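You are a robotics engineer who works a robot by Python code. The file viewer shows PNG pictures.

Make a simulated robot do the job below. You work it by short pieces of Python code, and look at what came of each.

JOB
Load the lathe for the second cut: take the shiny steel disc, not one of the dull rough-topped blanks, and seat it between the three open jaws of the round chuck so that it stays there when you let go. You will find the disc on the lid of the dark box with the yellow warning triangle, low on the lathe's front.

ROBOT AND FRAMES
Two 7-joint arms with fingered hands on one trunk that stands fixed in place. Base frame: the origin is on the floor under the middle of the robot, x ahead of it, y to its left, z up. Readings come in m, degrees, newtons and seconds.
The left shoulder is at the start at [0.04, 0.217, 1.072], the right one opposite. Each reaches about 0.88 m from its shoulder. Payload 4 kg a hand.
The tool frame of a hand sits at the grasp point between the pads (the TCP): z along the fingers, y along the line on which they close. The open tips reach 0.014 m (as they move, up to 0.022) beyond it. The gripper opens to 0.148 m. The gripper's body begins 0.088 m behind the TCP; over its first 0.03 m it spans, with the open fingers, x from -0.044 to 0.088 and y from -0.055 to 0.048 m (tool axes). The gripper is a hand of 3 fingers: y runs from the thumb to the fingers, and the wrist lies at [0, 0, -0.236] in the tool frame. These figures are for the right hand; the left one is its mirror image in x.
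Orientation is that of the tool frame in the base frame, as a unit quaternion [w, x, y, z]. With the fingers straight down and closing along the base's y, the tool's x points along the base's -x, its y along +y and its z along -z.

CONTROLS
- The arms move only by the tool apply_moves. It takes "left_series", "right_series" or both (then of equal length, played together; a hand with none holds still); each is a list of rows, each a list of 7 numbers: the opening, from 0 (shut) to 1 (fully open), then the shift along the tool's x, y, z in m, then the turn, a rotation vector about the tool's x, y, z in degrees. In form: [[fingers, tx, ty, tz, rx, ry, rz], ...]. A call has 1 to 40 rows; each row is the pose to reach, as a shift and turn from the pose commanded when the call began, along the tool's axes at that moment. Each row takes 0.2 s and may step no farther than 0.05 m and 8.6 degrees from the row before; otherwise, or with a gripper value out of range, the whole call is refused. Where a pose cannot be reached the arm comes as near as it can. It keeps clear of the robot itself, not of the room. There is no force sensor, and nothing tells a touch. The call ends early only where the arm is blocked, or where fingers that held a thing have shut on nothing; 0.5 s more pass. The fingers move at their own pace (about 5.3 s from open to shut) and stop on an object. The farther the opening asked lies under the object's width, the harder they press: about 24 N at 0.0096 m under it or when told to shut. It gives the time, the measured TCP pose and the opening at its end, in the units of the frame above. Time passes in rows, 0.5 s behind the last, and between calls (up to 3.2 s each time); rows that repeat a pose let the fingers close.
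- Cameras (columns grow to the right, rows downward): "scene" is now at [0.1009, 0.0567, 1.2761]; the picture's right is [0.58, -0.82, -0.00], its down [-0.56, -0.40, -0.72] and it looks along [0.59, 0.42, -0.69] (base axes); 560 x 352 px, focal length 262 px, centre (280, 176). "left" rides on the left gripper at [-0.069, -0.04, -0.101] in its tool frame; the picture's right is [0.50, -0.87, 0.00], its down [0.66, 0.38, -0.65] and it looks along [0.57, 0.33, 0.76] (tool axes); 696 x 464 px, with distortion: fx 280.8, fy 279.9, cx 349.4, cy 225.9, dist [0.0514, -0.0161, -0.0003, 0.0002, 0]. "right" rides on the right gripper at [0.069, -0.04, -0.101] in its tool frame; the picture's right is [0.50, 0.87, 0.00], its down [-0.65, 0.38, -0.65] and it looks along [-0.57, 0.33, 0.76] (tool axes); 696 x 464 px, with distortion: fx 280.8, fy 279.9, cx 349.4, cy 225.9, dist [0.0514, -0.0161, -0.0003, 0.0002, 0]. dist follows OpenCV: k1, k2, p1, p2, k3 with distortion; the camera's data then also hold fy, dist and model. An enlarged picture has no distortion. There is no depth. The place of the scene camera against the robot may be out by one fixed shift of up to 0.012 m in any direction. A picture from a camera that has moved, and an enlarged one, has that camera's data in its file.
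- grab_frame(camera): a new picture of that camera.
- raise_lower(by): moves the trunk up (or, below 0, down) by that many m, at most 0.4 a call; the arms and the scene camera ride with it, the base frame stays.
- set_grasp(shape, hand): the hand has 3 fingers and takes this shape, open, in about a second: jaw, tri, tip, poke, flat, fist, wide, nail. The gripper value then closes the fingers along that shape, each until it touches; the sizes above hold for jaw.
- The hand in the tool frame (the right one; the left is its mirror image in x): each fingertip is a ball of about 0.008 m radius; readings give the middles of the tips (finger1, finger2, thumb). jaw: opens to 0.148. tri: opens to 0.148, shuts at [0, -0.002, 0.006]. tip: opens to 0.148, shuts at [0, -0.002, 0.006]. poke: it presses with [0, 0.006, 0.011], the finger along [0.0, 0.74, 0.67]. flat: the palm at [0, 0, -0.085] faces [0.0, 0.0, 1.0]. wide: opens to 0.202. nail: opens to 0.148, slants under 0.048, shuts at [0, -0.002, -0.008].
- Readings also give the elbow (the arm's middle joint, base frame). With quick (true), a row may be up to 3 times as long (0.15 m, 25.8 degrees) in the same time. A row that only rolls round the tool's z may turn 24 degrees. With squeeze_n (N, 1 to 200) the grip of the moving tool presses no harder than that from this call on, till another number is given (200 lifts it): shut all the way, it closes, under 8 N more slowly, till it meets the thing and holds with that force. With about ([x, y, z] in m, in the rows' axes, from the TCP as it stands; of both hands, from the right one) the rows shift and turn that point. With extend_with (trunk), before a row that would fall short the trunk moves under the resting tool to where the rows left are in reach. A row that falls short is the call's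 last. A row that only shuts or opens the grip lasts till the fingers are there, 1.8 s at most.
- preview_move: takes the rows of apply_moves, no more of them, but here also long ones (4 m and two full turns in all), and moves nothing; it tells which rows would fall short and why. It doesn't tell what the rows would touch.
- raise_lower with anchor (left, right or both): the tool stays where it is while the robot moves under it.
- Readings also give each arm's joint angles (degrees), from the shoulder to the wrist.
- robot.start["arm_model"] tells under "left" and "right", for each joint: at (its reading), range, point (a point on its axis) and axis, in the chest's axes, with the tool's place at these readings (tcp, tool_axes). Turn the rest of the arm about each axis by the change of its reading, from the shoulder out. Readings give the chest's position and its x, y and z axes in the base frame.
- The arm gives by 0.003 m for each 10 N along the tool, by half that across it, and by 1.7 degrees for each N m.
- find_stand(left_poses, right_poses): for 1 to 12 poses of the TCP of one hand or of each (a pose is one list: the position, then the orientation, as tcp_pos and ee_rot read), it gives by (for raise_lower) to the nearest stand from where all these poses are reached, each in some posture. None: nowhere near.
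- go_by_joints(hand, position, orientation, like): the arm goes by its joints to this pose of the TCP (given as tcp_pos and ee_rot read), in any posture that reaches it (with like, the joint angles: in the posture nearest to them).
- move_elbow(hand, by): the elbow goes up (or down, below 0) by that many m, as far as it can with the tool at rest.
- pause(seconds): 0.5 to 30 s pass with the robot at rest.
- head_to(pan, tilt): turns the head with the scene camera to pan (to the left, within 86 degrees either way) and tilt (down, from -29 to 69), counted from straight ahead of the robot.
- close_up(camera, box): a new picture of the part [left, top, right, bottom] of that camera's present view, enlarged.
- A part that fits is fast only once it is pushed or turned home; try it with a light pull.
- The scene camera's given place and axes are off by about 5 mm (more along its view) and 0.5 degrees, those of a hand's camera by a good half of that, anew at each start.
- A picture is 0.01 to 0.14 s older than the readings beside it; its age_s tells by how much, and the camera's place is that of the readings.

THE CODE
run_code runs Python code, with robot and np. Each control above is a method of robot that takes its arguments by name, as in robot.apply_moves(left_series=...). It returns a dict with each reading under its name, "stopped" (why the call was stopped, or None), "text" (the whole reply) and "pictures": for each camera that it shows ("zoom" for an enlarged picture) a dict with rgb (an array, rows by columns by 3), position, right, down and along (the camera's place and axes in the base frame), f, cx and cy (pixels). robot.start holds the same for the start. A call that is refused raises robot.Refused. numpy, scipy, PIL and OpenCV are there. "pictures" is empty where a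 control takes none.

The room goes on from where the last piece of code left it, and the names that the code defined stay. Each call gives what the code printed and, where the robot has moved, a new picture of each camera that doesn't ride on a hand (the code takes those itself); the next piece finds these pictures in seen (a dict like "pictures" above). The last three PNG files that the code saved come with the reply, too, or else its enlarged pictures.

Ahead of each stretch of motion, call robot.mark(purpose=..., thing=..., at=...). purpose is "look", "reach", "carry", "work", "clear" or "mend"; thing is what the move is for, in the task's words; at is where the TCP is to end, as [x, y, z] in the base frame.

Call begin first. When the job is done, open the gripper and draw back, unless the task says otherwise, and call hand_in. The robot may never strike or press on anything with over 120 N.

Request:
begin()

```text
The code runs in /workdir/runs/start0.
clock: 0.0
left_tcp_pos: [0.3359, 0.379, 1.2348]
left_ee_rot: [0.0, 0.0, 1.0, -0.001]
left_opening: 0.1481
left_shape: jaw
left_fingertips: [[-0.0708, 0.041, 0.0054], [0.0709, 0.0411, 0.0066], [0.0002, -0.0813, 0.006]]
left_joint angles: [-0.2, 146.7, 16.7, 83.9, -80.6, 130.9, -126.8]
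left_elbow: [0.0682, 0.408, 1.383]
right_tcp_pos: [0.4497, 0.0615, 1.2461]
right_ee_rot: [0.0, 0.0, 1.0, -0.001]
right_opening: 0.1479
right_shape: jaw
right_fingertips: [[0.071, 0.0414, 0.0066], [-0.071, 0.0418, 0.0064], [-0.0003, -0.0816, 0.0057]]
right_joint angles: [141.4, -15.4, -117.9, 26.7, -102.1, 160.8, 63.0]
right_elbow: [0.2664, -0.0948, 1.3319]
trunk travel left (down, up): [-0.241, 0.264]
chest position: [0.0034, 0.0032, 1.0703]
chest axes: [[1.0, 0.0, -0.0033], [0.0, 1.0, -0.002], [0.0033, 0.002, 1.0]]
head pan, tilt: [35.3, 43.4]
at 0 s; pictures: scene
```

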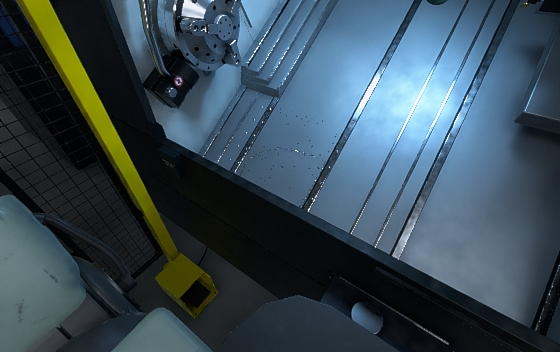

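```python
from PIL import Image
import cv2, json
print({k:v for k,v in robot.start.items() if k not in('pictures','text')})
def save(p,name,scale=1,gamma=1.0):
    a=p['rgb'].astype(np.float32)/255
    a=(a**gamma*255).astype(np.uint8)
    im=Image.fromarray(a)
    if scale!=1: im=im.resize((int(im.width*scale),int(im.height*scale)),Image.LANCZOS)
    im.save(name)
P={}
for c in ['scene','left','right']:
    r=robot.grab_frame(camera=c)
    P[c]=r['pictures'][c]
    print({k:v for k,v in P[c].items() if k!='rgb'})
    save(P[c],c+'.png',2 if c=='scene' else 1.6,0.6)
```

```text
{'stopped': None, 'clock': 0.0, 'left_tcp_pos': [0.3359, 0.379, 1.2348], 'left_ee_rot': [0.0, 0.0, 1.0, -0.001], 'left_opening': 0.1481, 'left_shape': 'jaw', 'left_fingertips': [[-0.0708, 0.041, 0.0054], [0.0709, 0.0411, 0.0066], [0.0002, -0.0813, 0.006]], 'left_joint angles': [-0.2, 146.7, 16.7, 83.9, -80.6, 130.9, -126.8], 'left_elbow': [0.0682, 0.408, 1.383], 'right_tcp_pos': [0.4497, 0.0615, 1.2461], 'right_ee_rot': [0.0, 0.0, 1.0, -0.001], 'right_opening': 0.1479, 'right_shape': 'jaw', 'right_fingertips': [[0.071, 0.0414, 0.0066], [-0.071, 0.0418, 0.0064], [-0.0003, -0.0816, 0.0057]], 'right_joint angles': [141.4, -15.4, -117.9, 26.7, -102.1, 160.8, 63.0], 'right_elbow': [0.2664, -0.0948, 1.3319], 'trunk travel left (down, up)': [-0.241, 0.264], 'chest position': [0.0034, 0.0032, 1.0703], 'chest axes': [[1.0, 0.0, -0.0033], [0.0, 1.0, -0.002], [0.0033, 0.002, 1.0]], 'head pan, tilt': [35.3, 43.4], 'arm_model': {'left': {'at': [-0.16, 146.69, 16.69, 83.9, -80.56, 130.88, -126.85], 'range': [[-66.0, 170.0], [-23.0, 147.0], [-147.0, 147.0], [2.0, 144.0], [-164.0, 164.0], [-164.0, 164.0], [-172.0, 172.0]], 'point': [[0.0365, 0.1443, 0.0012], [0.0365, 0.2145, 0.0014], [0.0365, 0.2745, 0.093], [0.0652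, 0.4072, 0.3117], [0.1467, 0.4083, 0.3581], [0.3266, 0.3742, 0.4045], [0.327, 0.3743, 0.3495]], 'axis': [[0.0, -1.0, -0.002], [1.0, 0.0, 0.0005], [0.0004, -0.5476, -0.8368], [0.2874, 0.8015, -0.5244], [-0.9524, 0.1807, -0.2457], [-0.5228, 0.6912, 0.499], [-0.0059, -0.0028, 1.0]], 'slides': [False, False, False, False, False, False, False], 'tcp': [0.328, 0.3748, 0.1688], 'tool_axes': [[-1.0, -0.0008, -0.0059], [-0.0008, 1.0, 0.0028], [0.0059, 0.0028, -1.0]]}, 'right': {'at': [141.41, -15.41, -117.9, 26.69, -102.11, 160.79, 62.96], 'range': [[-66.0, 170.0], [-23.0, 147.0], [-147.0, 147.0], [2.0, 144.0], [-164.0, 164.0], [-164.0, 164.0], [-172.0, 172.0]], 'point': [[0.0365, -0.1485, 0.0007], [0.0365, -0.2187, 0.0005], [0.1021, -0.1897, 0.0834], [0.2619, -0.0965, 0.2624], [0.3204, -0.0608, 0.3265], [0.4402, 0.0561, 0.4139], [0.4405, 0.0563, 0.3589]], 'axis': [[0.0, -1.0, -0.002], [0.7837, 0.0012, -0.6212], [0.5989, 0.2642, 0.756], [-0.7698, 0.4503, 0.4524], [0.6343, 0.6192, 0.463], [0.3964, 0.7726, -0.4959], [0.0053, 0.0028, -1.0]], 'slides': [False, False, False, False, False, False, False], 'tcp': [0.4414, 0.0568, 0.1783], 'tool_axes': [[-1.0, 0.0001, -0.0052], [0.0001, 1.0, 0.0028], [0.0053, 0.0028, -1.0]]}}}
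{'position': array([0.1009, 0.0567, 1.2761]), 'right': array([ 5.773e-01, -8.166e-01, -3.000e-04]), 'down': array([-0.563 , -0.3978, -0.7244]), 'along': array([ 0.5914,  0.4184, -0.6893]), 'f': 262.2, 'cx': 280.0, 'cy': 176.0, 'age_s': 0.103}
{'position': array([0.4055, 0.3415, 1.3364]), 'right': array([-0.5001, -0.8659,  0.0017]), 'down': array([-0.6549,  0.3796,  0.6535]), 'along': array([-0.5666,  0.3257, -0.7569]), 'f': 280.8, 'cx': 349.4, 'cy': 225.9, 'fy': 279.9, 'dist': array([ 0.0514, -0.0161, -0.0003,  0.0002,  0.    ]), 'model': 'radial', 'age_s': 0.104}
{'position': array([0.3807, 0.0211, 1.3466]), 'right': array([-5.005e-01,  8.658e-01, -2.000e-04]), 'down': array([0.6559, 0.3794, 0.6526]), 'along': array([ 0.565 ,  0.3265, -0.7577]), 'f': 280.8, 'cx': 349.4, 'cy': 225.9, 'fy': 279.9, 'dist': array([ 0.0514, -0.0161, -0.0003,  0.0002,  0.    ]), 'model': 'radial', 'age_s': 0.129}
at 0 s; pictures: scene.png, left.png, right.png
```

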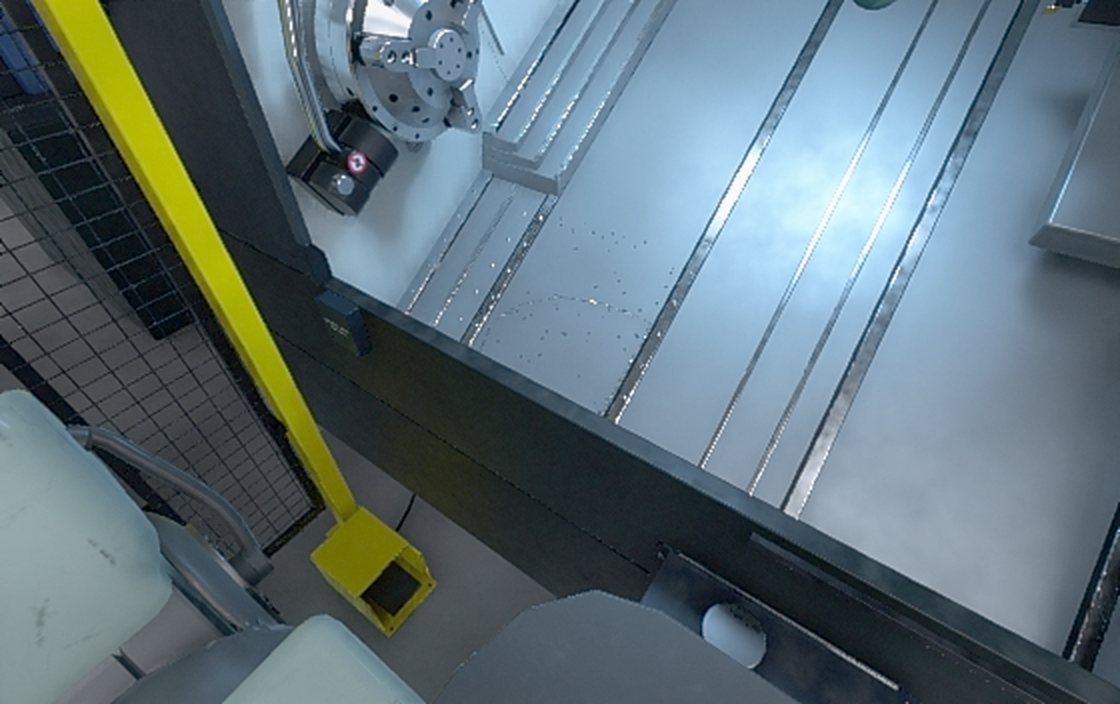

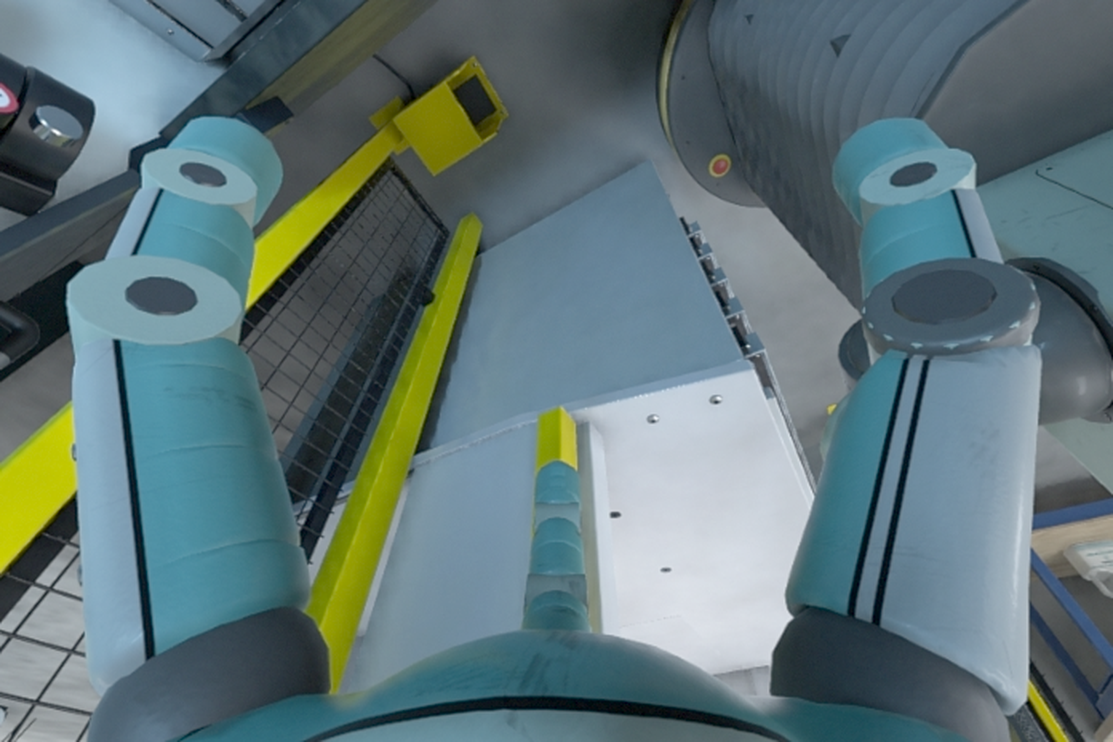

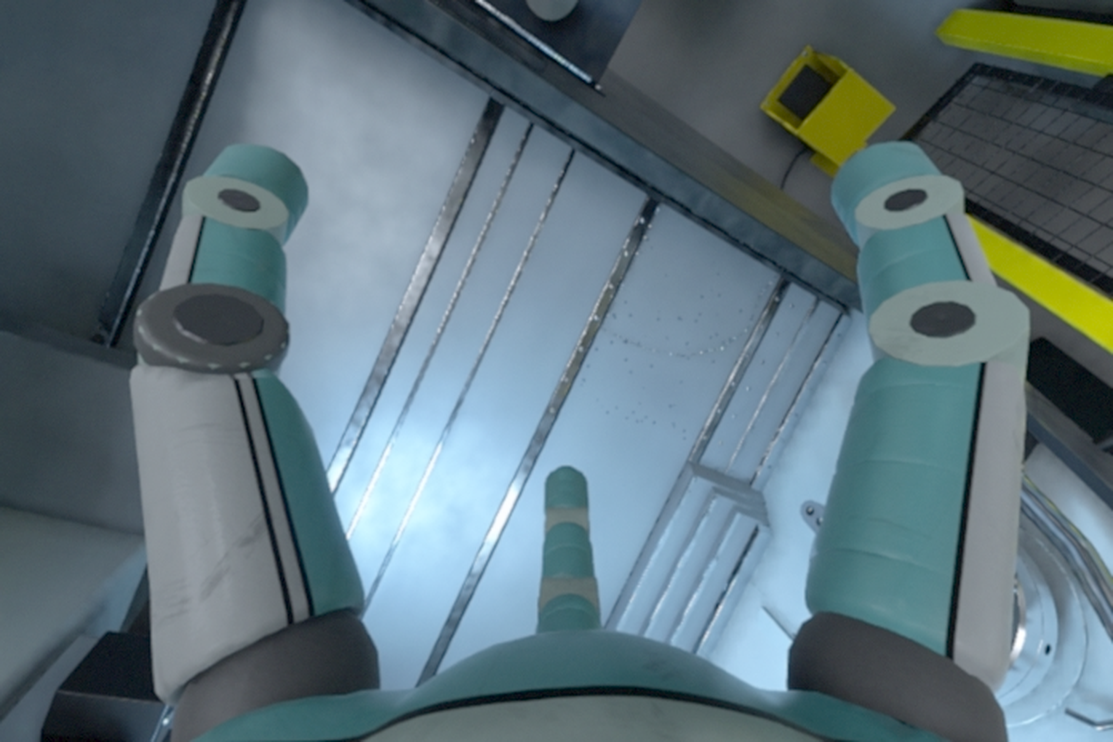

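```python
def zoom(cam,box,name,gamma=0.7,scale=1):
    r=robot.close_up(camera=cam,box=box)
    p=r['pictures']['zoom']
    print(name,p['rgb'].shape,{k:v for k,v in p.items() if k!='rgb'})
    save(p,name,scale,gamma)
    return p
Z0c=zoom('scene',[150,0,270,90],'z1.png',scale=1.5)
Z0d=zoom('scene',[310,262,460,352],'z2.png',0.5,scale=1.5)
Z0r=zoom('right',[280,0,420,90],'z3.png',0.5,scale=1.5)
```

```text
z1.png (352, 560, 3) {'position': array([0.1009, 0.0567, 1.2761]), 'right': array([ 5.773e-01, -8.166e-01, -3.000e-04]), 'down': array([-0.563 , -0.3978, -0.7244]), 'along': array([ 0.5914,  0.4184, -0.6893]), 'f': 1025.7, 'cx': 553.8, 'cy': 688.4, 'age_s': 0.103}
z2.png (352, 560, 3) {'position': array([0.1009, 0.0567, 1.2761]), 'right': array([ 5.773e-01, -8.166e-01, -3.000e-04]), 'down': array([-0.563 , -0.3978, -0.7244]), 'along': array([ 0.5914,  0.4184, -0.6893]), 'f': 979.0, 'cx': -112.0, 'cy': -305.1, 'age_s': 0.103}
z3.png (460, 696, 3) {'position': array([0.3807, 0.0211, 1.3466]), 'right': array([-5.005e-01,  8.658e-01, -2.000e-04]), 'down': array([0.6559, 0.3794, 0.6526]), 'along': array([ 0.565 ,  0.3265, -0.7577]), 'f': 1414.7, 'cx': 345.0, 'cy': 1124.4, 'age_s': 0.129}
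at 0 s; pictures: z1.png, z2.png, z3.png
```

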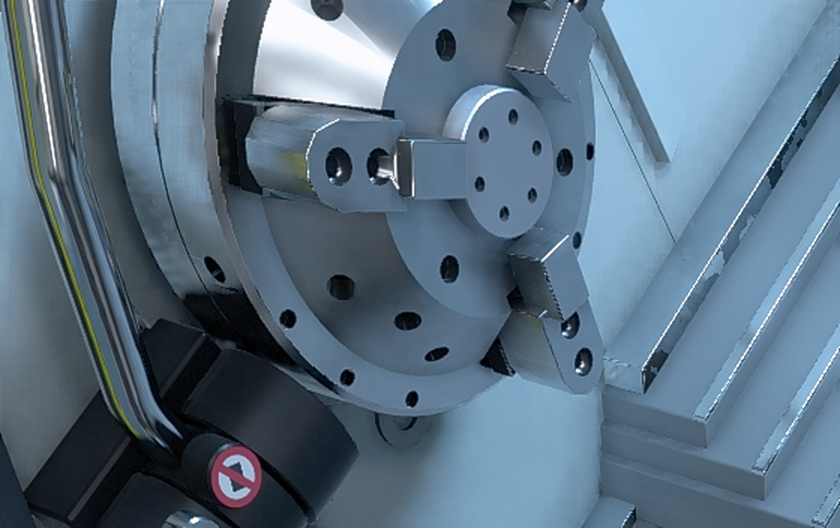

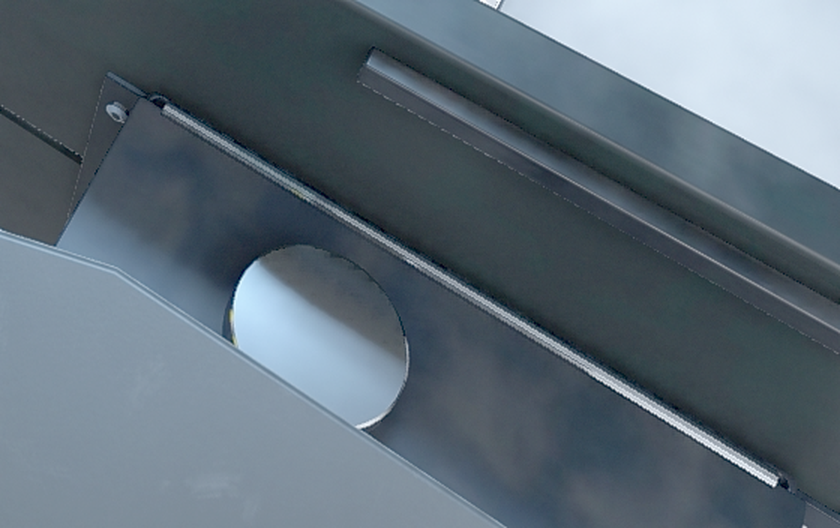

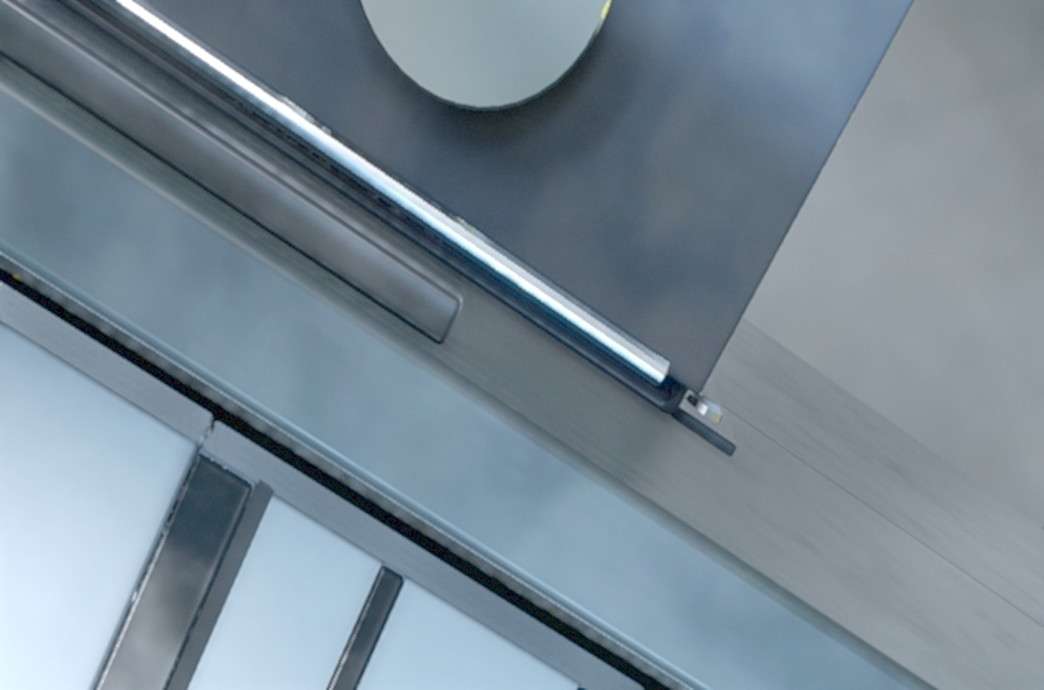

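```python
def ray(p,u,v):
    if 'dist' in p:
        K=np.array([[p['f'],0,p['cx']],[0,p['fy'],p['cy']],[0,0,1]])
        x,y=cv2.undistortPoints(np.array([[[u,v]]],float),K,np.array(p['dist'],float))[0,0]
    else:
        x=(u-p['cx'])/p['f']; y=(v-p['cy'])/p.get('fy',p['f'])
    d=np.array(p['along'])+x*np.array(p['right'])+y*np.array(p['down'])
    return np.array(p['position'],float),d/np.linalg.norm(d)
def tri(*rays):
    A=np.zeros((3,3));b=np.zeros(3)
    for o,d in rays:
        M=np.eye(3)-np.outer(d,d);A+=M;b+=M@o
    X=np.linalg.solve(A,b)
    return X,[round(float(np.linalg.norm(np.cross(X-o,d))),4) for o,d in rays]
def proj(p,X):
    X=np.atleast_2d(X)-np.array(p['position'])
    c=np.stack([X@np.array(p['right']),X@np.array(p['down']),X@np.array(p['along'])],1)
    if 'dist' in p:
        K=np.array([[p['f'],0,p['cx']],[0,p['fy'],p['cy']],[0,0,1]])
        return cv2.projectPoints(c,np.zeros(3),np.zeros(3),K,np.array(p['dist'],float))[0][:,0]
    return np.stack([p['cx']+p['f']*c[:,0]/c[:,2],p['cy']+p.get('fy',p['f'])*c[:,1]/c[:,2]],1)
def onplane(r,ax,val):
    o,d=r; return o+d*(val-o[ax])/d[ax]
np.set_printoptions(precision=4,suppress=True)
s=1.5
print('hinge end',tri(ray(Z0d,163/s,106/s),ray(Z0r,665/s,372/s)))
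print('bracket',tri(ray(Z0d,108/s,74/s),ray(Z0r,733/s,450/s)))
print('rail end',tri(ray(Z0d,374/s,48/s),ray(Z0r,442/s,343/s)))
print('rail end',tri(ray(Z0d,366/s,65/s),ray(Z0r,461/s,298/s)))
print('disc',tri(ray(Z0d,320/s,340/s),ray(Z0r,484/s,-20/s)))
S=P['scene'];R=P['right'];L=P['left']
print('cover corner',tri(ray(S,558/2,177/2),ray(R,695/1.6,473/1.6)))
print('pedal',tri(ray(S,390/2,635/2),ray(R,808/1.6,48/1.6),ray(L,473/1.6,57/1.6)))
```

```text
hinge end (array([0.4613, 0.1175, 0.5871]), [0.0027, 0.0027])
bracket (array([0.4705, 0.15  , 0.5683]), [0.0033, 0.0033])
rail end (array([0.4717, 0.048 , 0.7069]), [0.0034, 0.0034])
rail end (array([0.4604, 0.0477, 0.7103]), [0.0031, 0.0031])
disc (array([0.4065, 0.0192, 0.5855]), [0.0066, 0.0066])
cover corner (array([0.886 , 0.6169, 0.8241]), [0.0002, 0.0002])
pedal (array([0.2661, 0.6089, 0.0078]), [0.0471, 0.0521, 0.0983])
at 0 s; pictures: none, as the robot has not moved
```

```python
robot.mark(purpose="look",thing="round chuck",at=robot.start['right_tcp_pos'])
r=robot.head_to(pan=35,tilt=12)
print(r['text'])
S1=robot.grab_frame(camera='scene')['pictures']['scene']
print({k:v for k,v in S1.items() if k!='rgb'})
save(S1,'scene.png',2,0.6)
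```

```text
clock: 1.4
left_tcp_pos: [0.3356, 0.3791, 1.2343]
left_ee_rot: [-0.001, 0.0, 1.0, -0.001]
left_opening: 0.1481
left_shape: jaw
left_fingertips: [[-0.0708, 0.041, 0.0054], [0.0709, 0.0411, 0.0066], [0.0002, -0.0813, 0.006]]
left_joint angles: [-0.1, 146.6, 16.7, 84.0, -80.5, 130.9, -126.8]
left_elbow: [0.0697, 0.4087, 1.3832]
right_tcp_pos: [0.4495, 0.0617, 1.2459]
right_ee_rot: [0.0, 0.0, 1.0, -0.001]
right_opening: 0.1479
right_shape: jaw
right_fingertips: [[0.071, 0.0414, 0.0066], [-0.071, 0.0418, 0.0064], [-0.0003, -0.0816, 0.0057]]
right_joint angles: [141.4, -15.5, -118.1, 26.6, -102.1, 161.1, 62.6]
right_elbow: [0.2653, -0.0942, 1.334]
trunk travel left (down, up): [-0.241, 0.264]
chest position: [0.0034, 0.0032, 1.0703]
chest axes: [[1.0, 0.0, -0.0033], [0.0, 1.0, -0.002], [0.0033, 0.002, 1.0]]
head pan, tilt: [35.1, 12.0]
{'position': array([0.1131, 0.065 , 1.3329]), 'right': array([ 0.5747, -0.8184, -0.0003]), 'down': array([-0.1728, -0.121 , -0.9775]), 'along': array([ 0.7999,  0.5618, -0.211 ]), 'f': 262.2, 'cx': 280.0, 'cy': 176.0, 'age_s': 0.102}
at 1 s; pictures: scene, scene.png
```

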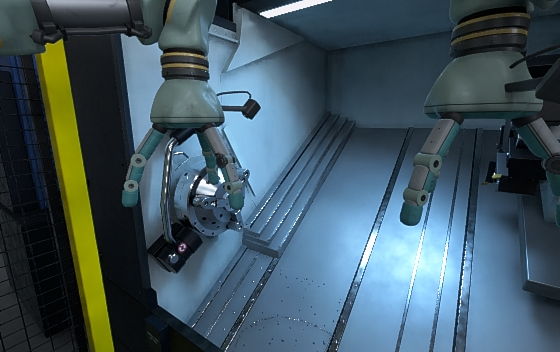

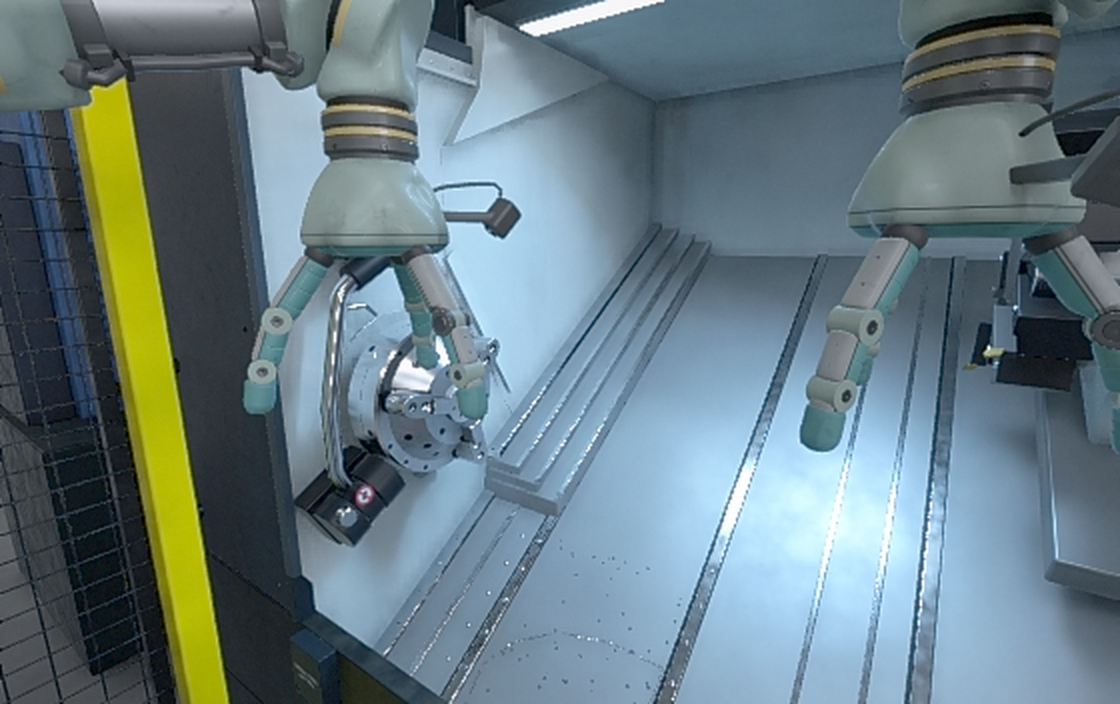

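```python
Z1c=zoom('scene',[150,160,270,250],'z1.png',scale=1.5)
Z1r=zoom('right',[480,280,696,464],'z2.png',0.9,scale=1.5)
Z1l=zoom('left',[0,0,200,150],'z3.png',0.7,scale=1.5)
```

```text
z1.png (352, 560, 3) {'position': array([0.1131, 0.065 , 1.3329]), 'right': array([ 0.5747, -0.8184, -0.0003]), 'down': array([-0.1728, -0.121 , -0.9775]), 'along': array([ 0.7999,  0.5618, -0.211 ]), 'f': 1025.7, 'cx': 553.8, 'cy': 62.6, 'age_s': 0.102}
z2.png (460, 696, 3) {'position': array([0.3806, 0.0214, 1.3465]), 'right': array([-0.5006,  0.8657, -0.0007]), 'down': array([0.6566, 0.3802, 0.6514]), 'along': array([ 0.5641,  0.3257, -0.7587]), 'f': 720.5, 'cx': -216.5, 'cy': -134.3, 'age_s': 0.128}
z3.png (460, 696, 3) {'position': array([0.4053, 0.3417, 1.336 ]), 'right': array([-0.5001, -0.8659,  0.0031]), 'down': array([-0.6542,  0.3803,  0.6537]), 'along': array([-0.5673,  0.3249, -0.7567]), 'f': 882.9, 'cx': 1104.7, 'cy': 689.4, 'age_s': 0.103}
at 1 s; pictures: z1.png, z2.png, z3.png
```

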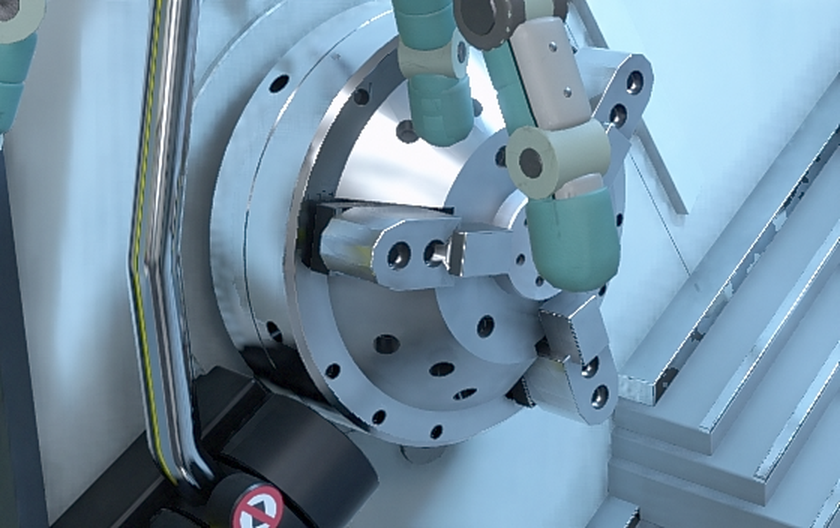

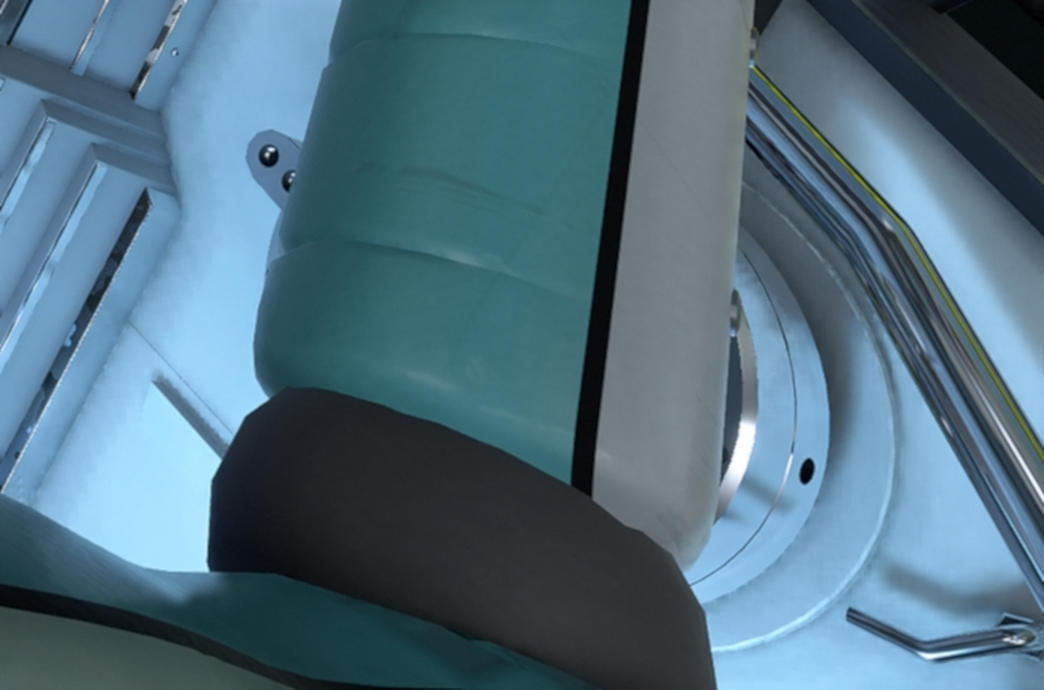

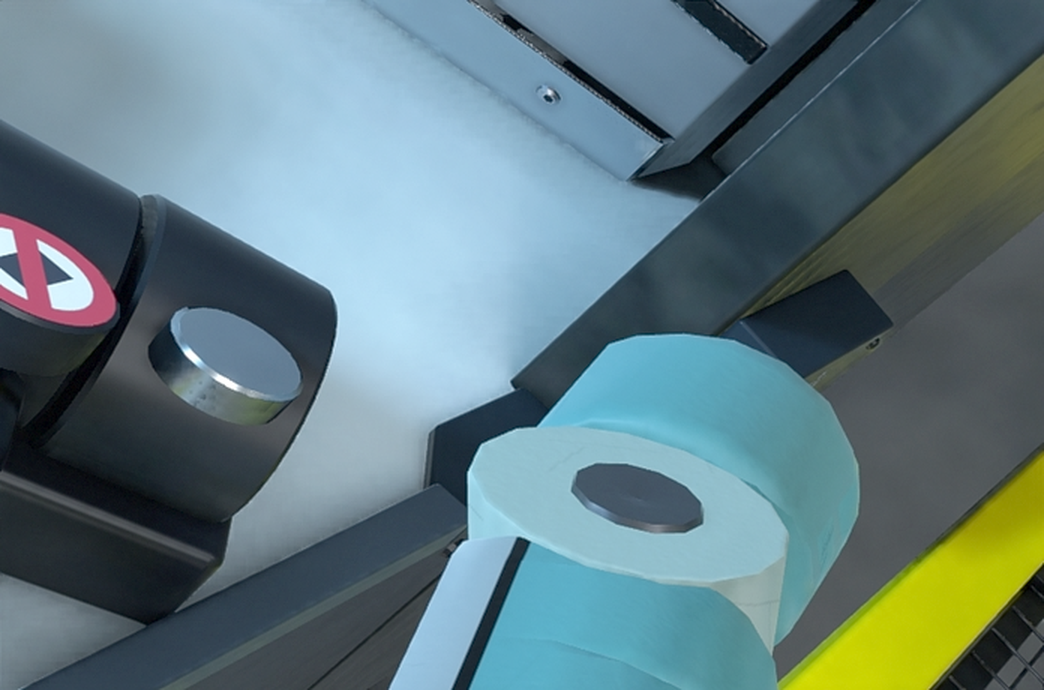

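```python
s=1.5
print('jaw low outer bolt',tri(ray(Z0c,583/s,361/s),ray(Z1c,599/s,396/s),ray(Z1r,268/s,155/s)))
print('jaw low inner bolt',tri(ray(Z0c,570/s,324/s),ray(Z1c,589/s,365/s),ray(Z1r,291/s,181/s)))
print('jaw left outer bolt',tri(ray(Z0c,338/s,167/s),ray(Z1c,399/s,255/s)))
print('hole',tri(ray(Z1c,279/s,84/s),ray(Z1r,807/s,471/s)))
print('knob',tri(ray(S,343/2,185/2),ray(S1,345/2,517/2),ray(Z1l,236/s,355/s)))
print('sill corner',tri(ray(S,333/2,277/2),ray(S1,316/2,611/2),ray(Z1l,513/s,383/s)))
for nm,(u,v) in dict(lo=(583,361),li=(570,324),L1=(338,167),L2=(379,166),center=(508,165)).items():
    print(nm,onplane(ray(Z0c,u/s,v/s),1,0.57))
for nm,(u,v) in dict(lo=(599,396),L1=(399,255),U1=(634,83)).items():
    print(nm,onplane(ray(Z1c,u/s,v/s),1,0.57))
```

```text
jaw low outer bolt (array([0.7404, 0.6777, 0.9587]), [0.0029, 0.0021, 0.0018])
jaw low inner bolt (array([0.734 , 0.6785, 0.9803]), [0.003, 0.0021, 0.0017])
jaw left outer bolt (array([0.6395, 0.7276, 1.0667]), [0.0013, 0.0013])
hole (array([0.6141, 0.7861, 1.1613]), [0.0008, 0.0008])
knob (array([0.5209, 0.7508, 0.9162]), [0.0019, 0.0025, 0.0028])
sill corner (array([0.5123, 0.857 , 0.7098]), [0.0034, 0.0022, 0.0019])
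lo [0.6289 0.57   1.0114]
li [0.6231 0.57   1.0294]
L1 [0.5117 0.57   1.1161]
L2 [0.5309 0.57   1.1125]
center [0.5977 0.57   1.0991]
lo [0.6319 0.57   1.0252]
L1 [0.5155 0.57   1.1298]
U1 [0.6638 0.57   1.1785]
at 1 s; pictures: none, as the robot has not moved
```

```python
Z1c2=zoom('scene',[180,165,273,223],'z1.png',scale=2)
robot.mark(purpose="look",thing="shiny steel disc",at=robot.start['left_tcp_pos'])
r=robot.head_to(pan=0,tilt=48)
S2=robot.grab_frame(camera='scene')['pictures']['scene']
print({k:v for k,v in S2.items() if k!='rgb'})
save(S2,'scene.png',2,0.55)
```

```text
z1.png (352, 560, 3) {'position': array([0.1131, 0.065 , 1.3329]), 'right': array([ 0.5747, -0.8184, -0.0003]), 'down': array([-0.1728, -0.121 , -0.9775]), 'along': array([ 0.7999,  0.5618, -0.211 ]), 'f': 1579.1, 'cx': 602.2, 'cy': 67.6, 'age_s': 0.102}
{'position': array([0.1135, 0.0025, 1.2688]), 'right': array([-0.0004, -1.    ,  0.002 ]), 'down': array([-0.7448, -0.001 , -0.6673]), 'along': array([ 0.6673, -0.0017, -0.7448]), 'f': 262.2, 'cx': 280.0, 'cy': 176.0, 'age_s': 0.127}
at 3 s; pictures: scene, z1.png, scene.png
```

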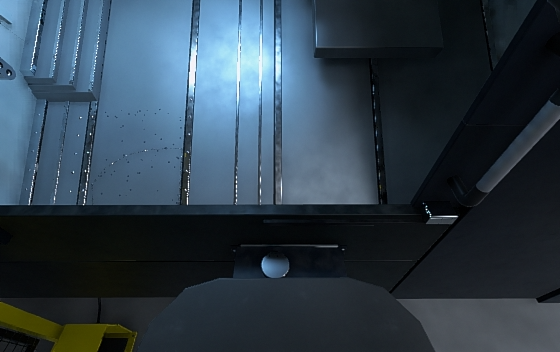

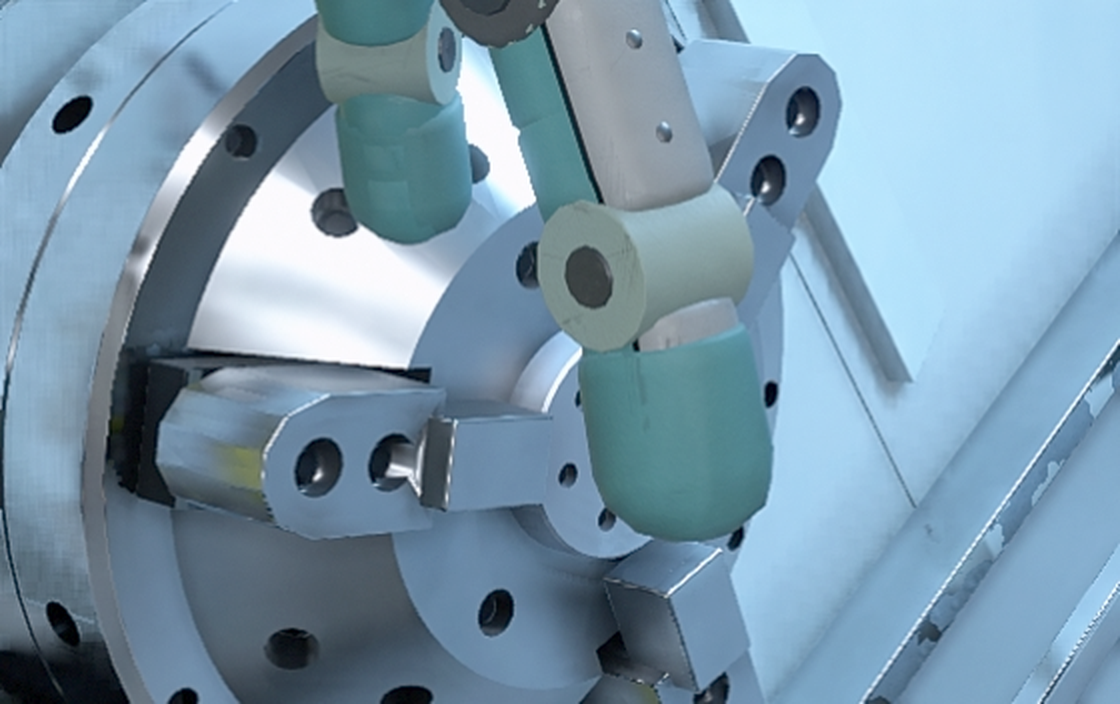

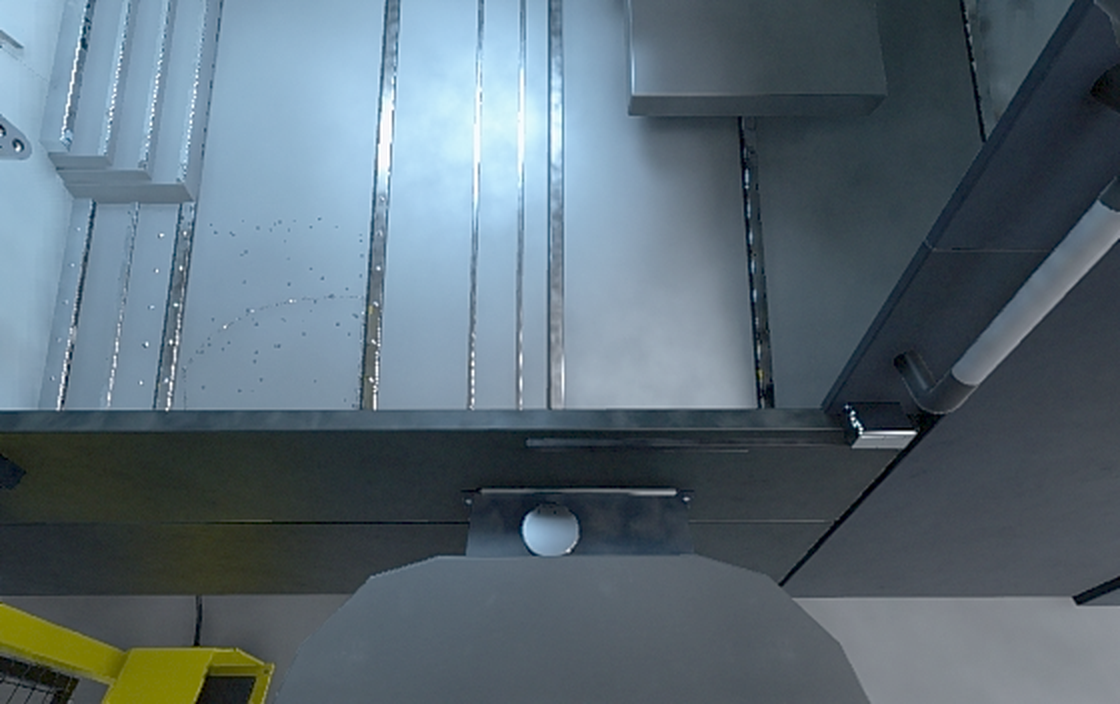

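```python
Z2d=zoom('scene',[228,232,321,290],'z1.png',0.5,scale=2)
Z2w=zoom('scene',[200,190,380,300],'z2.png',0.45,scale=2)
Z2r=zoom('right',[290,0,406,77],'z3.png',0.6,scale=1.5)
```

```text
z1.png (352, 560, 3) {'position': array([0.1135, 0.0025, 1.2688]), 'right': array([-0.0004, -1.    ,  0.002 ]), 'down': array([-0.7448, -0.001 , -0.6673]), 'along': array([ 0.6673, -0.0017, -0.7448]), 'f': 1579.1, 'cx': 313.1, 'cy': -335.8, 'age_s': 0.127}
z2.png (352, 560, 3) {'position': array([0.1135, 0.0025, 1.2688]), 'right': array([-0.0004, -1.    ,  0.002 ]), 'down': array([-0.7448, -0.001 , -0.6673]), 'along': array([ 0.6673, -0.0017, -0.7448]), 'f': 815.9, 'cx': 248.9, 'cy': -38.7, 'age_s': 0.127}
z3.png (460, 696, 3) {'position': array([0.3807, 0.0214, 1.3465]), 'right': array([-0.5006,  0.8657, -0.0007]), 'down': array([0.6567, 0.3802, 0.6514]), 'along': array([ 0.5641,  0.3256, -0.7588]), 'f': 1709.4, 'cx': 356.4, 'cy': 1349.5, 'age_s': 0.121}
at 3 s; pictures: z1.png, z2.png, z3.png
```

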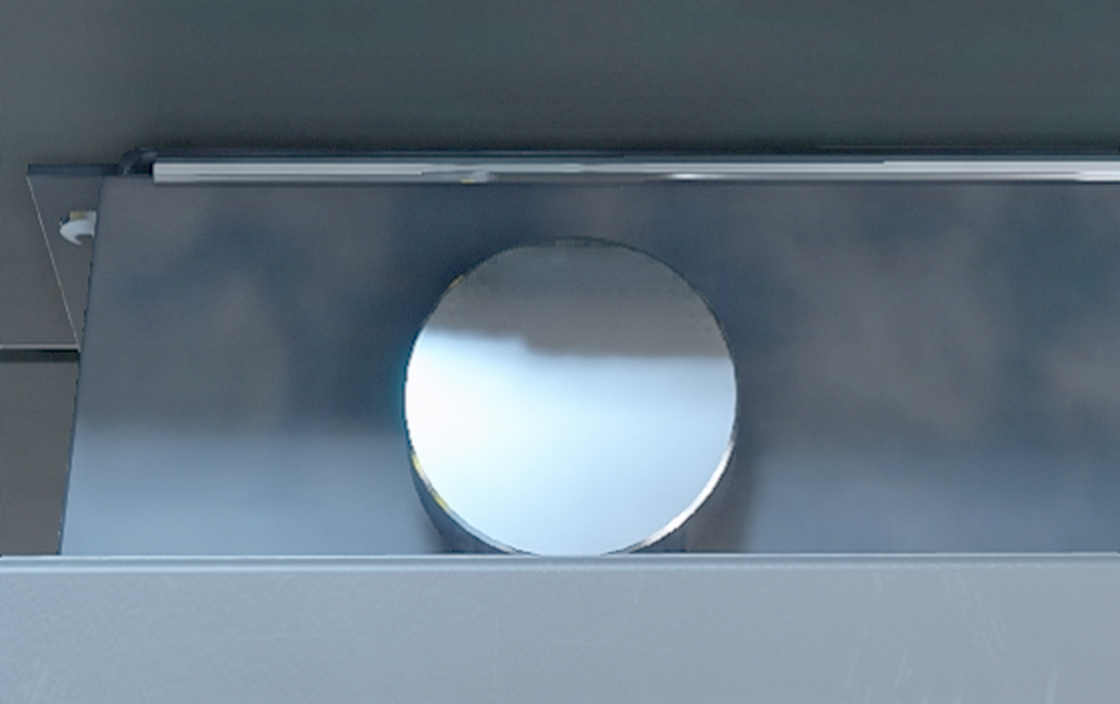

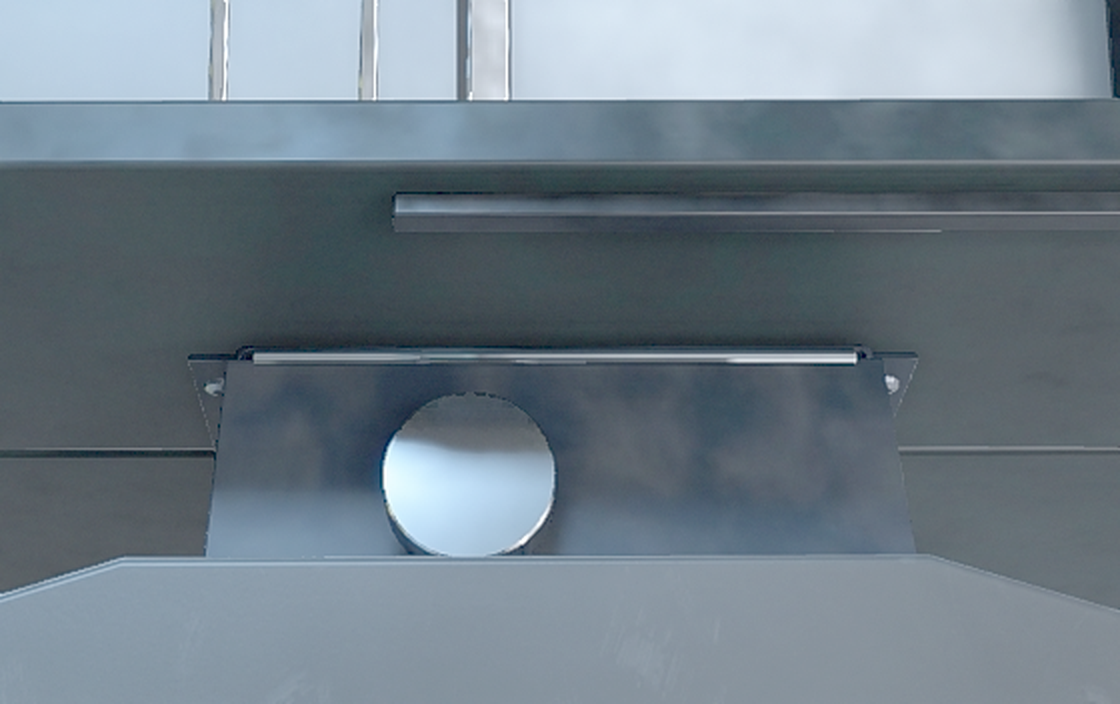

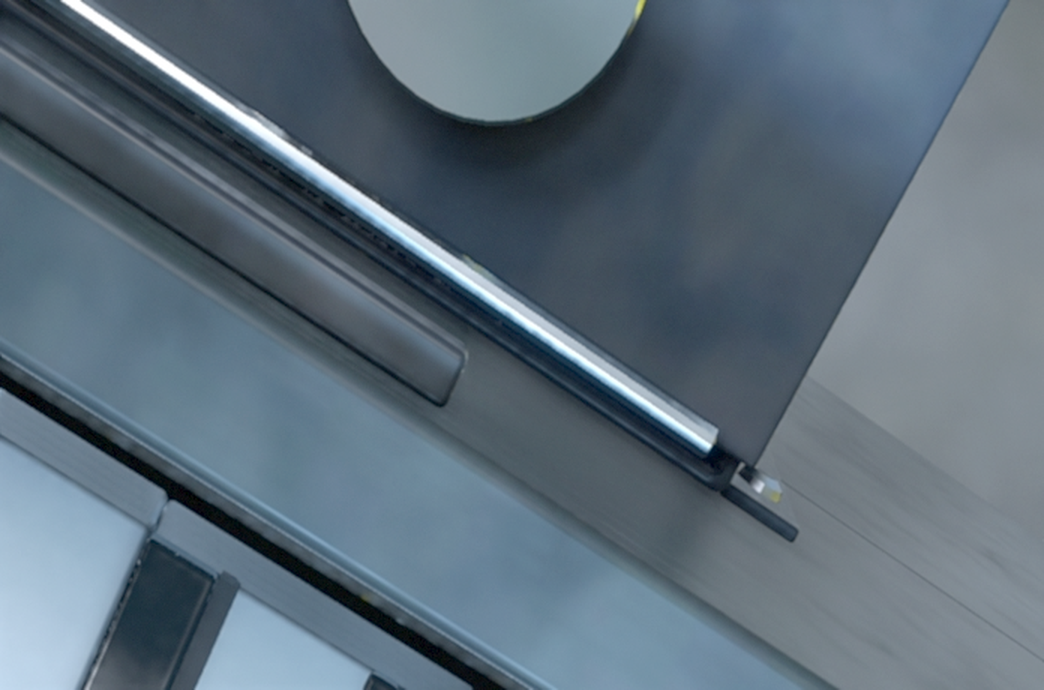

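```python
from scipy.optimize import least_squares
from scipy.spatial.transform import Rotation as Rot, Slerp
obs=[(Z2d,np.array([(405,400),(737,398),(572,238),(440,300),(700,287),(700,510),(440,505),(620,551),(520,551),(660,258),(480,262)])/2),
     (Z2r,np.array([(349,2),(380,67),(430,110),(495,126),(560,108),(615,57),(646,2)])/1.5),
     (Z0d,np.array([(303,245),(230,315),(410,360),(380,420),(260,258),(370,275),(400,320),(234,345)])/1.5)]
def res(x):
    out=[]
    for p,pts in obs:
        for u,v in pts:
            X=onplane(ray(p,u,v),2,x[2]); out.append(np.hypot(*(X[:2]-x[:2]))-x[3])
    return out
f=least_squares(res,[0.4,0.02,0.6,0.036]);print(f.x,np.array(f.fun))
for z in (0.59,0.61,0.63):
  for p,pts in obs:
    X=np.array([onplane(ray(p,u,v),2,z) for u,v in pts])
    g=least_squares(lambda c:np.hypot(*(X[:,:2]-c[:2]).T)-c[2],[0.4,0.02,0.03]);print(z,g.x,np.abs(g.fun).max())
print('hinge',tri(ray(Z2d,154/2,170/2),ray(Z2r,713/1.5,442/1.5)))
print('rail',tri(ray(Z2w,395/2,194/2),ray(Z2r,443/1.5,405/1.5)),tri(ray(Z2w,395/2,213/2),ray(Z2r,467/1.5,350/1.5)))
# lines along y: intersect in x-z
def linexz(a,b):
    (o1,d1),(o2,d2)=a,b
    t=np.linalg.solve(np.array([[d1[0],-d2[0]],[d1[2],-d2[2]]]),[o2[0]-o1[0],o2[2]-o1[2]])
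    return (o1+t[0]*d1)[[0,2]]
print('sill back',linexz(ray(Z2w,300/2,101/2),ray(Z2r,200/1.5,500/1.5)))
print('sill front',linexz(ray(Z2w,300/2,163/2),ray(Z2r,640/1.5,560/1.5)))
```

```text
[0.4001 0.0157 0.601  0.0374] [-0.0038  0.0013 -0.0013 -0.0031  0.0021  0.0022 -0.0023 -0.0006 -0.0022
  0.0009 -0.002  -0.0045 -0.0014  0.0008  0.0027  0.0042  0.0051  0.0058
 -0.0008 -0.0011  0.0007 -0.0001 -0.0017  0.0001 -0.0001 -0.001 ]
0.59 [0.405  0.013  0.0372] 0.0010146685028521313
0.59 [0.4007 0.0219 0.0372] 0.000460904078422579
0.59 [0.4051 0.0141 0.0375] 0.0005078952762265429
0.61 [0.3964 0.0127 0.0361] 0.00098477275009793
0.61 [0.4001 0.0219 0.0362] 0.0004487195085760773
0.61 [0.3962 0.0154 0.0364] 0.0004930901114313865
0.63 [0.3878 0.0124 0.035 ] 0.0009548763795618476
0.63 [0.3996 0.0219 0.0352] 0.00043653518311977807
0.63 [0.3873 0.0166 0.0353] 0.0004782869283855157
hinge (array([0.4627, 0.1168, 0.5813]), [0.0043, 0.0043])
rail (array([0.4729, 0.0472, 0.7025]), [0.0042, 0.0042]) (array([0.4611, 0.0465, 0.7073]), [0.0043, 0.0043])
sill back [0.5134 0.7106]
sill front [0.4734 0.7245]
at 3 s; pictures: none, as the robot has not moved
```

```python
# chuck model: axis along y; angle measured from +x toward +z
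def cp(c,r,a,dy=0): return np.array([c[0]+r*np.cos(np.radians(a)),c[1]+dy,c[2]+r*np.sin(np.radians(a))])
# params: cx,cy(bolt plane),cz,a0,ro,ri,rb,ab,dyb,rf,af,dyf
def feats(x):
    c=x[:3];F={}
    for k,n in enumerate(['U','L','D']):
        F[n+'o']=cp(c,x[4],x[3]+120*k);F[n+'i']=cp(c,x[5],x[3]+120*k)
    for k in range(6): F['b%d'%k]=cp(c,x[6],x[7]+60*k,x[8])
    for k in range(3): F['f%d'%k]=cp(c,x[9],x[10]+120*k,x[11])
    return F
O=[(Z0c,1.5,dict(Do=(583,361),Di=(570,324),Lo=(338,167),Li=(379,166),b0=(537,148),b1=(513,117),b2=(484,134),b3=(479,184),b4=(504,213),b5=(532,195),f0=(564,162),f1=(445,45),f2=(449,269))),
   (Z1c2,2,dict(Uo=(802,111),Ui=(767,181),Lo=(318,466),Li=(391,462),b3=(567,475),b4=(606,519),f2=(495,612))),
   (Z1c,1.5,dict(Do=(599,396))),
   (Z1r,1.5,dict(Do=(268,155),Di=(291,181)))]
def res(x):
    F=feats(x);o=[]
    for p,s,d in O:
        for k,uv in d.items(): o+=list((proj(p,F[k])[0]-np.array(uv)/s)/p['f']*1000)
    return o
f=least_squares(res,[0.7,0.68,1.06,50,0.1,0.08,0.02,10,0.0,0.05,-10,0.02]);print(f.x,np.array(f.fun))
chx=f.x
AM=robot.start['arm_model']['left']
def fk(q,side='left',chest=np.array([0.0034,0.0032,1.0703])):
    A=robot.start['arm_model'][side]
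    Rm=np.eye(3);t=np.zeros(3);pts=[]
    for i in range(7):
        p=np.array(A['point'][i]);a=np.array(A['axis'][i]);a=a/np.linalg.norm(a)
        pts.append(Rm@p+t)
        Ri=Rot.from_rotvec(a*np.radians(q[i]-A['at'][i])).as_matrix()
        t=t+Rm@(p-Ri@p);Rm=Rm@Ri
    C=np.array(robot.start['chest axes']).T
    pos=C@(Rm@np.array(A['tcp'])+t)+chest
    Rt=C@Rm@np.array(A['tool_axes']).T
    return pos,Rt,np.array(pts)@C.T+chest
print(fk(AM['at']))
for q4 in (2,10,20,30,40,60):
    q=list(AM['at']);q[3]=q4;p=fk(q)[2];print(q4,np.linalg.norm(p[5]-p[1]))
```

```text
[  0.7104   0.6825   1.0598  47.997    0.1097   0.0864   0.021    9.4161
   0.0028   0.0551 -11.846    0.0169] [-0.6085 -2.3976 -0.8211 -2.6966  0.8913 -3.0219  0.3419 -2.1016 -0.094
 -1.0289  0.6512 -0.82    0.9374 -0.909   1.3101 -2.2541  0.451  -2.1721
 -0.0036 -1.6672  0.0955 -1.6504  0.9573 -0.6023  0.7839 -2.6122 -2.3384
  4.0465 -2.2788  3.2595 -1.8807  2.9464 -2.164   2.6428 -1.1673  2.554
 -1.5871  2.2222 -1.5273  2.2749 -2.4135  2.4012 -3.873  -1.5026 -3.7039
 -1.8067]
(array([0.332 , 0.3783, 1.2373]), array([[-1.    , -0.0008,  0.0026],
       [-0.0008,  1.    ,  0.0008],
       [-0.0026,  0.0008, -1.    ]]), array([[0.0399, 0.1475, 1.0711],
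       [0.0399, 0.2177, 1.0712],
       [0.0402, 0.2779, 1.1626],
       [0.0696, 0.411 , 1.381 ],
       [0.1513, 0.4122, 1.4271],
       [0.3313, 0.3782, 1.473 ],
       [0.3316, 0.3782, 1.418 ]]))
2 0.6438206638443974
10 0.6457159351079774
20 0.6437420121004442
30 0.6369591172657083
40 0.6254217977136604
60 0.5884945415732634
at 3 s; pictures: none, as the robot has not moved
```

```python
def q2R(q): return Rot.from_quat([q[1],q[2],q[3],q[0]]).as_matrix()
def R2q(M):
    q=Rot.from_matrix(M).as_quat(); return [float(q[3]),float(q[0]),float(q[1]),float(q[2])]
def rv(ax,deg): return Rot.from_rotvec(np.array(ax,float)/np.linalg.norm(ax)*np.radians(deg)).as_matrix()
Rdown=np.diag([-1.,1,-1])
# chuck orientation: tool z = +y, finger1 (tool dir (-.866,.5)) at angle a from +x
def Rchuck(a,th):
    z=np.array([0,1.,0]);f1=np.array([np.cos(np.radians(a)),0,np.sin(np.radians(a))])
    B=np.stack([f1,np.cross(z,f1),z],1)
    t1=np.array([-np.sqrt(3)/2,.5,0]);T=np.stack([t1,np.cross([0,0,1],t1),[0,0,1]],1)
    return rv(np.cross(z,f1),th)@B@T.T
for th in (0,8,12,15,18,22):
    r=robot.find_stand(left_poses=[[0.710,0.665,1.06]+R2q(Rchuck(0,th))]);print(th,r['text'])
fl=onplane(ray(L,648/1.6,160/1.6),2,0);print('cabinet floor corner',fl,onplane(ray(L,480/1.6,255/1.6),2,0))
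print('top',onplane(ray(L,745/1.6,362/1.6),1,fl[1]))
print('post',onplane(ray(L,470/1.6,218/1.6),2,0),onplane(ray(L,388/1.6,112/1.6),2,0))
st=robot.grab_frame(camera='left')
print(st.keys())
def rows_to(p0,R0,poses):
    return [[float(g)]+list(map(float,R0.T@(np.array(p)-p0)))+list(map(float,np.degrees(Rot.from_matrix(R0.T@Rm).as_rotvec()))) for g,p,Rm in poses]
p0=np.array(r0['left_tcp_pos']) if 'r0' in dir() else np.array([0.3356,0.3791,1.2343])
rows=rows_to(p0,Rdown,[(0.8,[0.34,0.30,1.16],rv([0,0,1],-75)@Rdown),(0.7,[0.35,0.2,0.9],rv([0,0,1],-90)@Rdown),(0.7,[0.39,0.03,0.68],rv([0,0,1],-90)@Rdown),(0.7,[0.40,0.017,0.59],rv([0,0,1],-90)@Rdown)])
r=robot.preview_move(left_series=rows);print(r)
```

```text
0 by: None
8 by: None
12 by: None
15 by: None
18 by: None
22 by: None
cabinet floor corner [-0.0709  0.3255  0.    ] [-0.0694  0.9095  0.    ]
top [-0.017   0.3255  0.9233]
post [0.0456 0.8614 0.    ] [0.3789 0.8712 0.    ]
dict_keys(['stopped', 'text', 'taken', 'pictures'])
{'stopped': None, 'text': 'left hand would fall short: row 3, 4 (row 3: joint 1, 2 at its end (1 is at the shoulder); short by 0.189 m and 0.0 degrees; another posture of the arm reaches the last pose; with extend_with the robot looks for a place from which the rows are in reach)\nleft fingertips at the last pose, as now bent (base frame): [[0.441, -0.055, 0.587], [0.441, 0.087, 0.587], [0.318, 0.016, 0.587]]', 'left hand would fall short': 'row 3, 4 (row 3: joint 1, 2 at its end (1 is at the shoulder); short by 0.189 m and 0.0 degrees; another posture of the arm reaches the last pose; with extend_with the robot looks for a place from which the rows are in reach)', 'left fingertips at the last pose, as now bent (base frame)': [[0.441, -0.055, 0.587], [0.441, 0.087, 0.587], [0.318, 0.016, 0.587]],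 'pictures': {}}
at 3 s; pictures: scene
```

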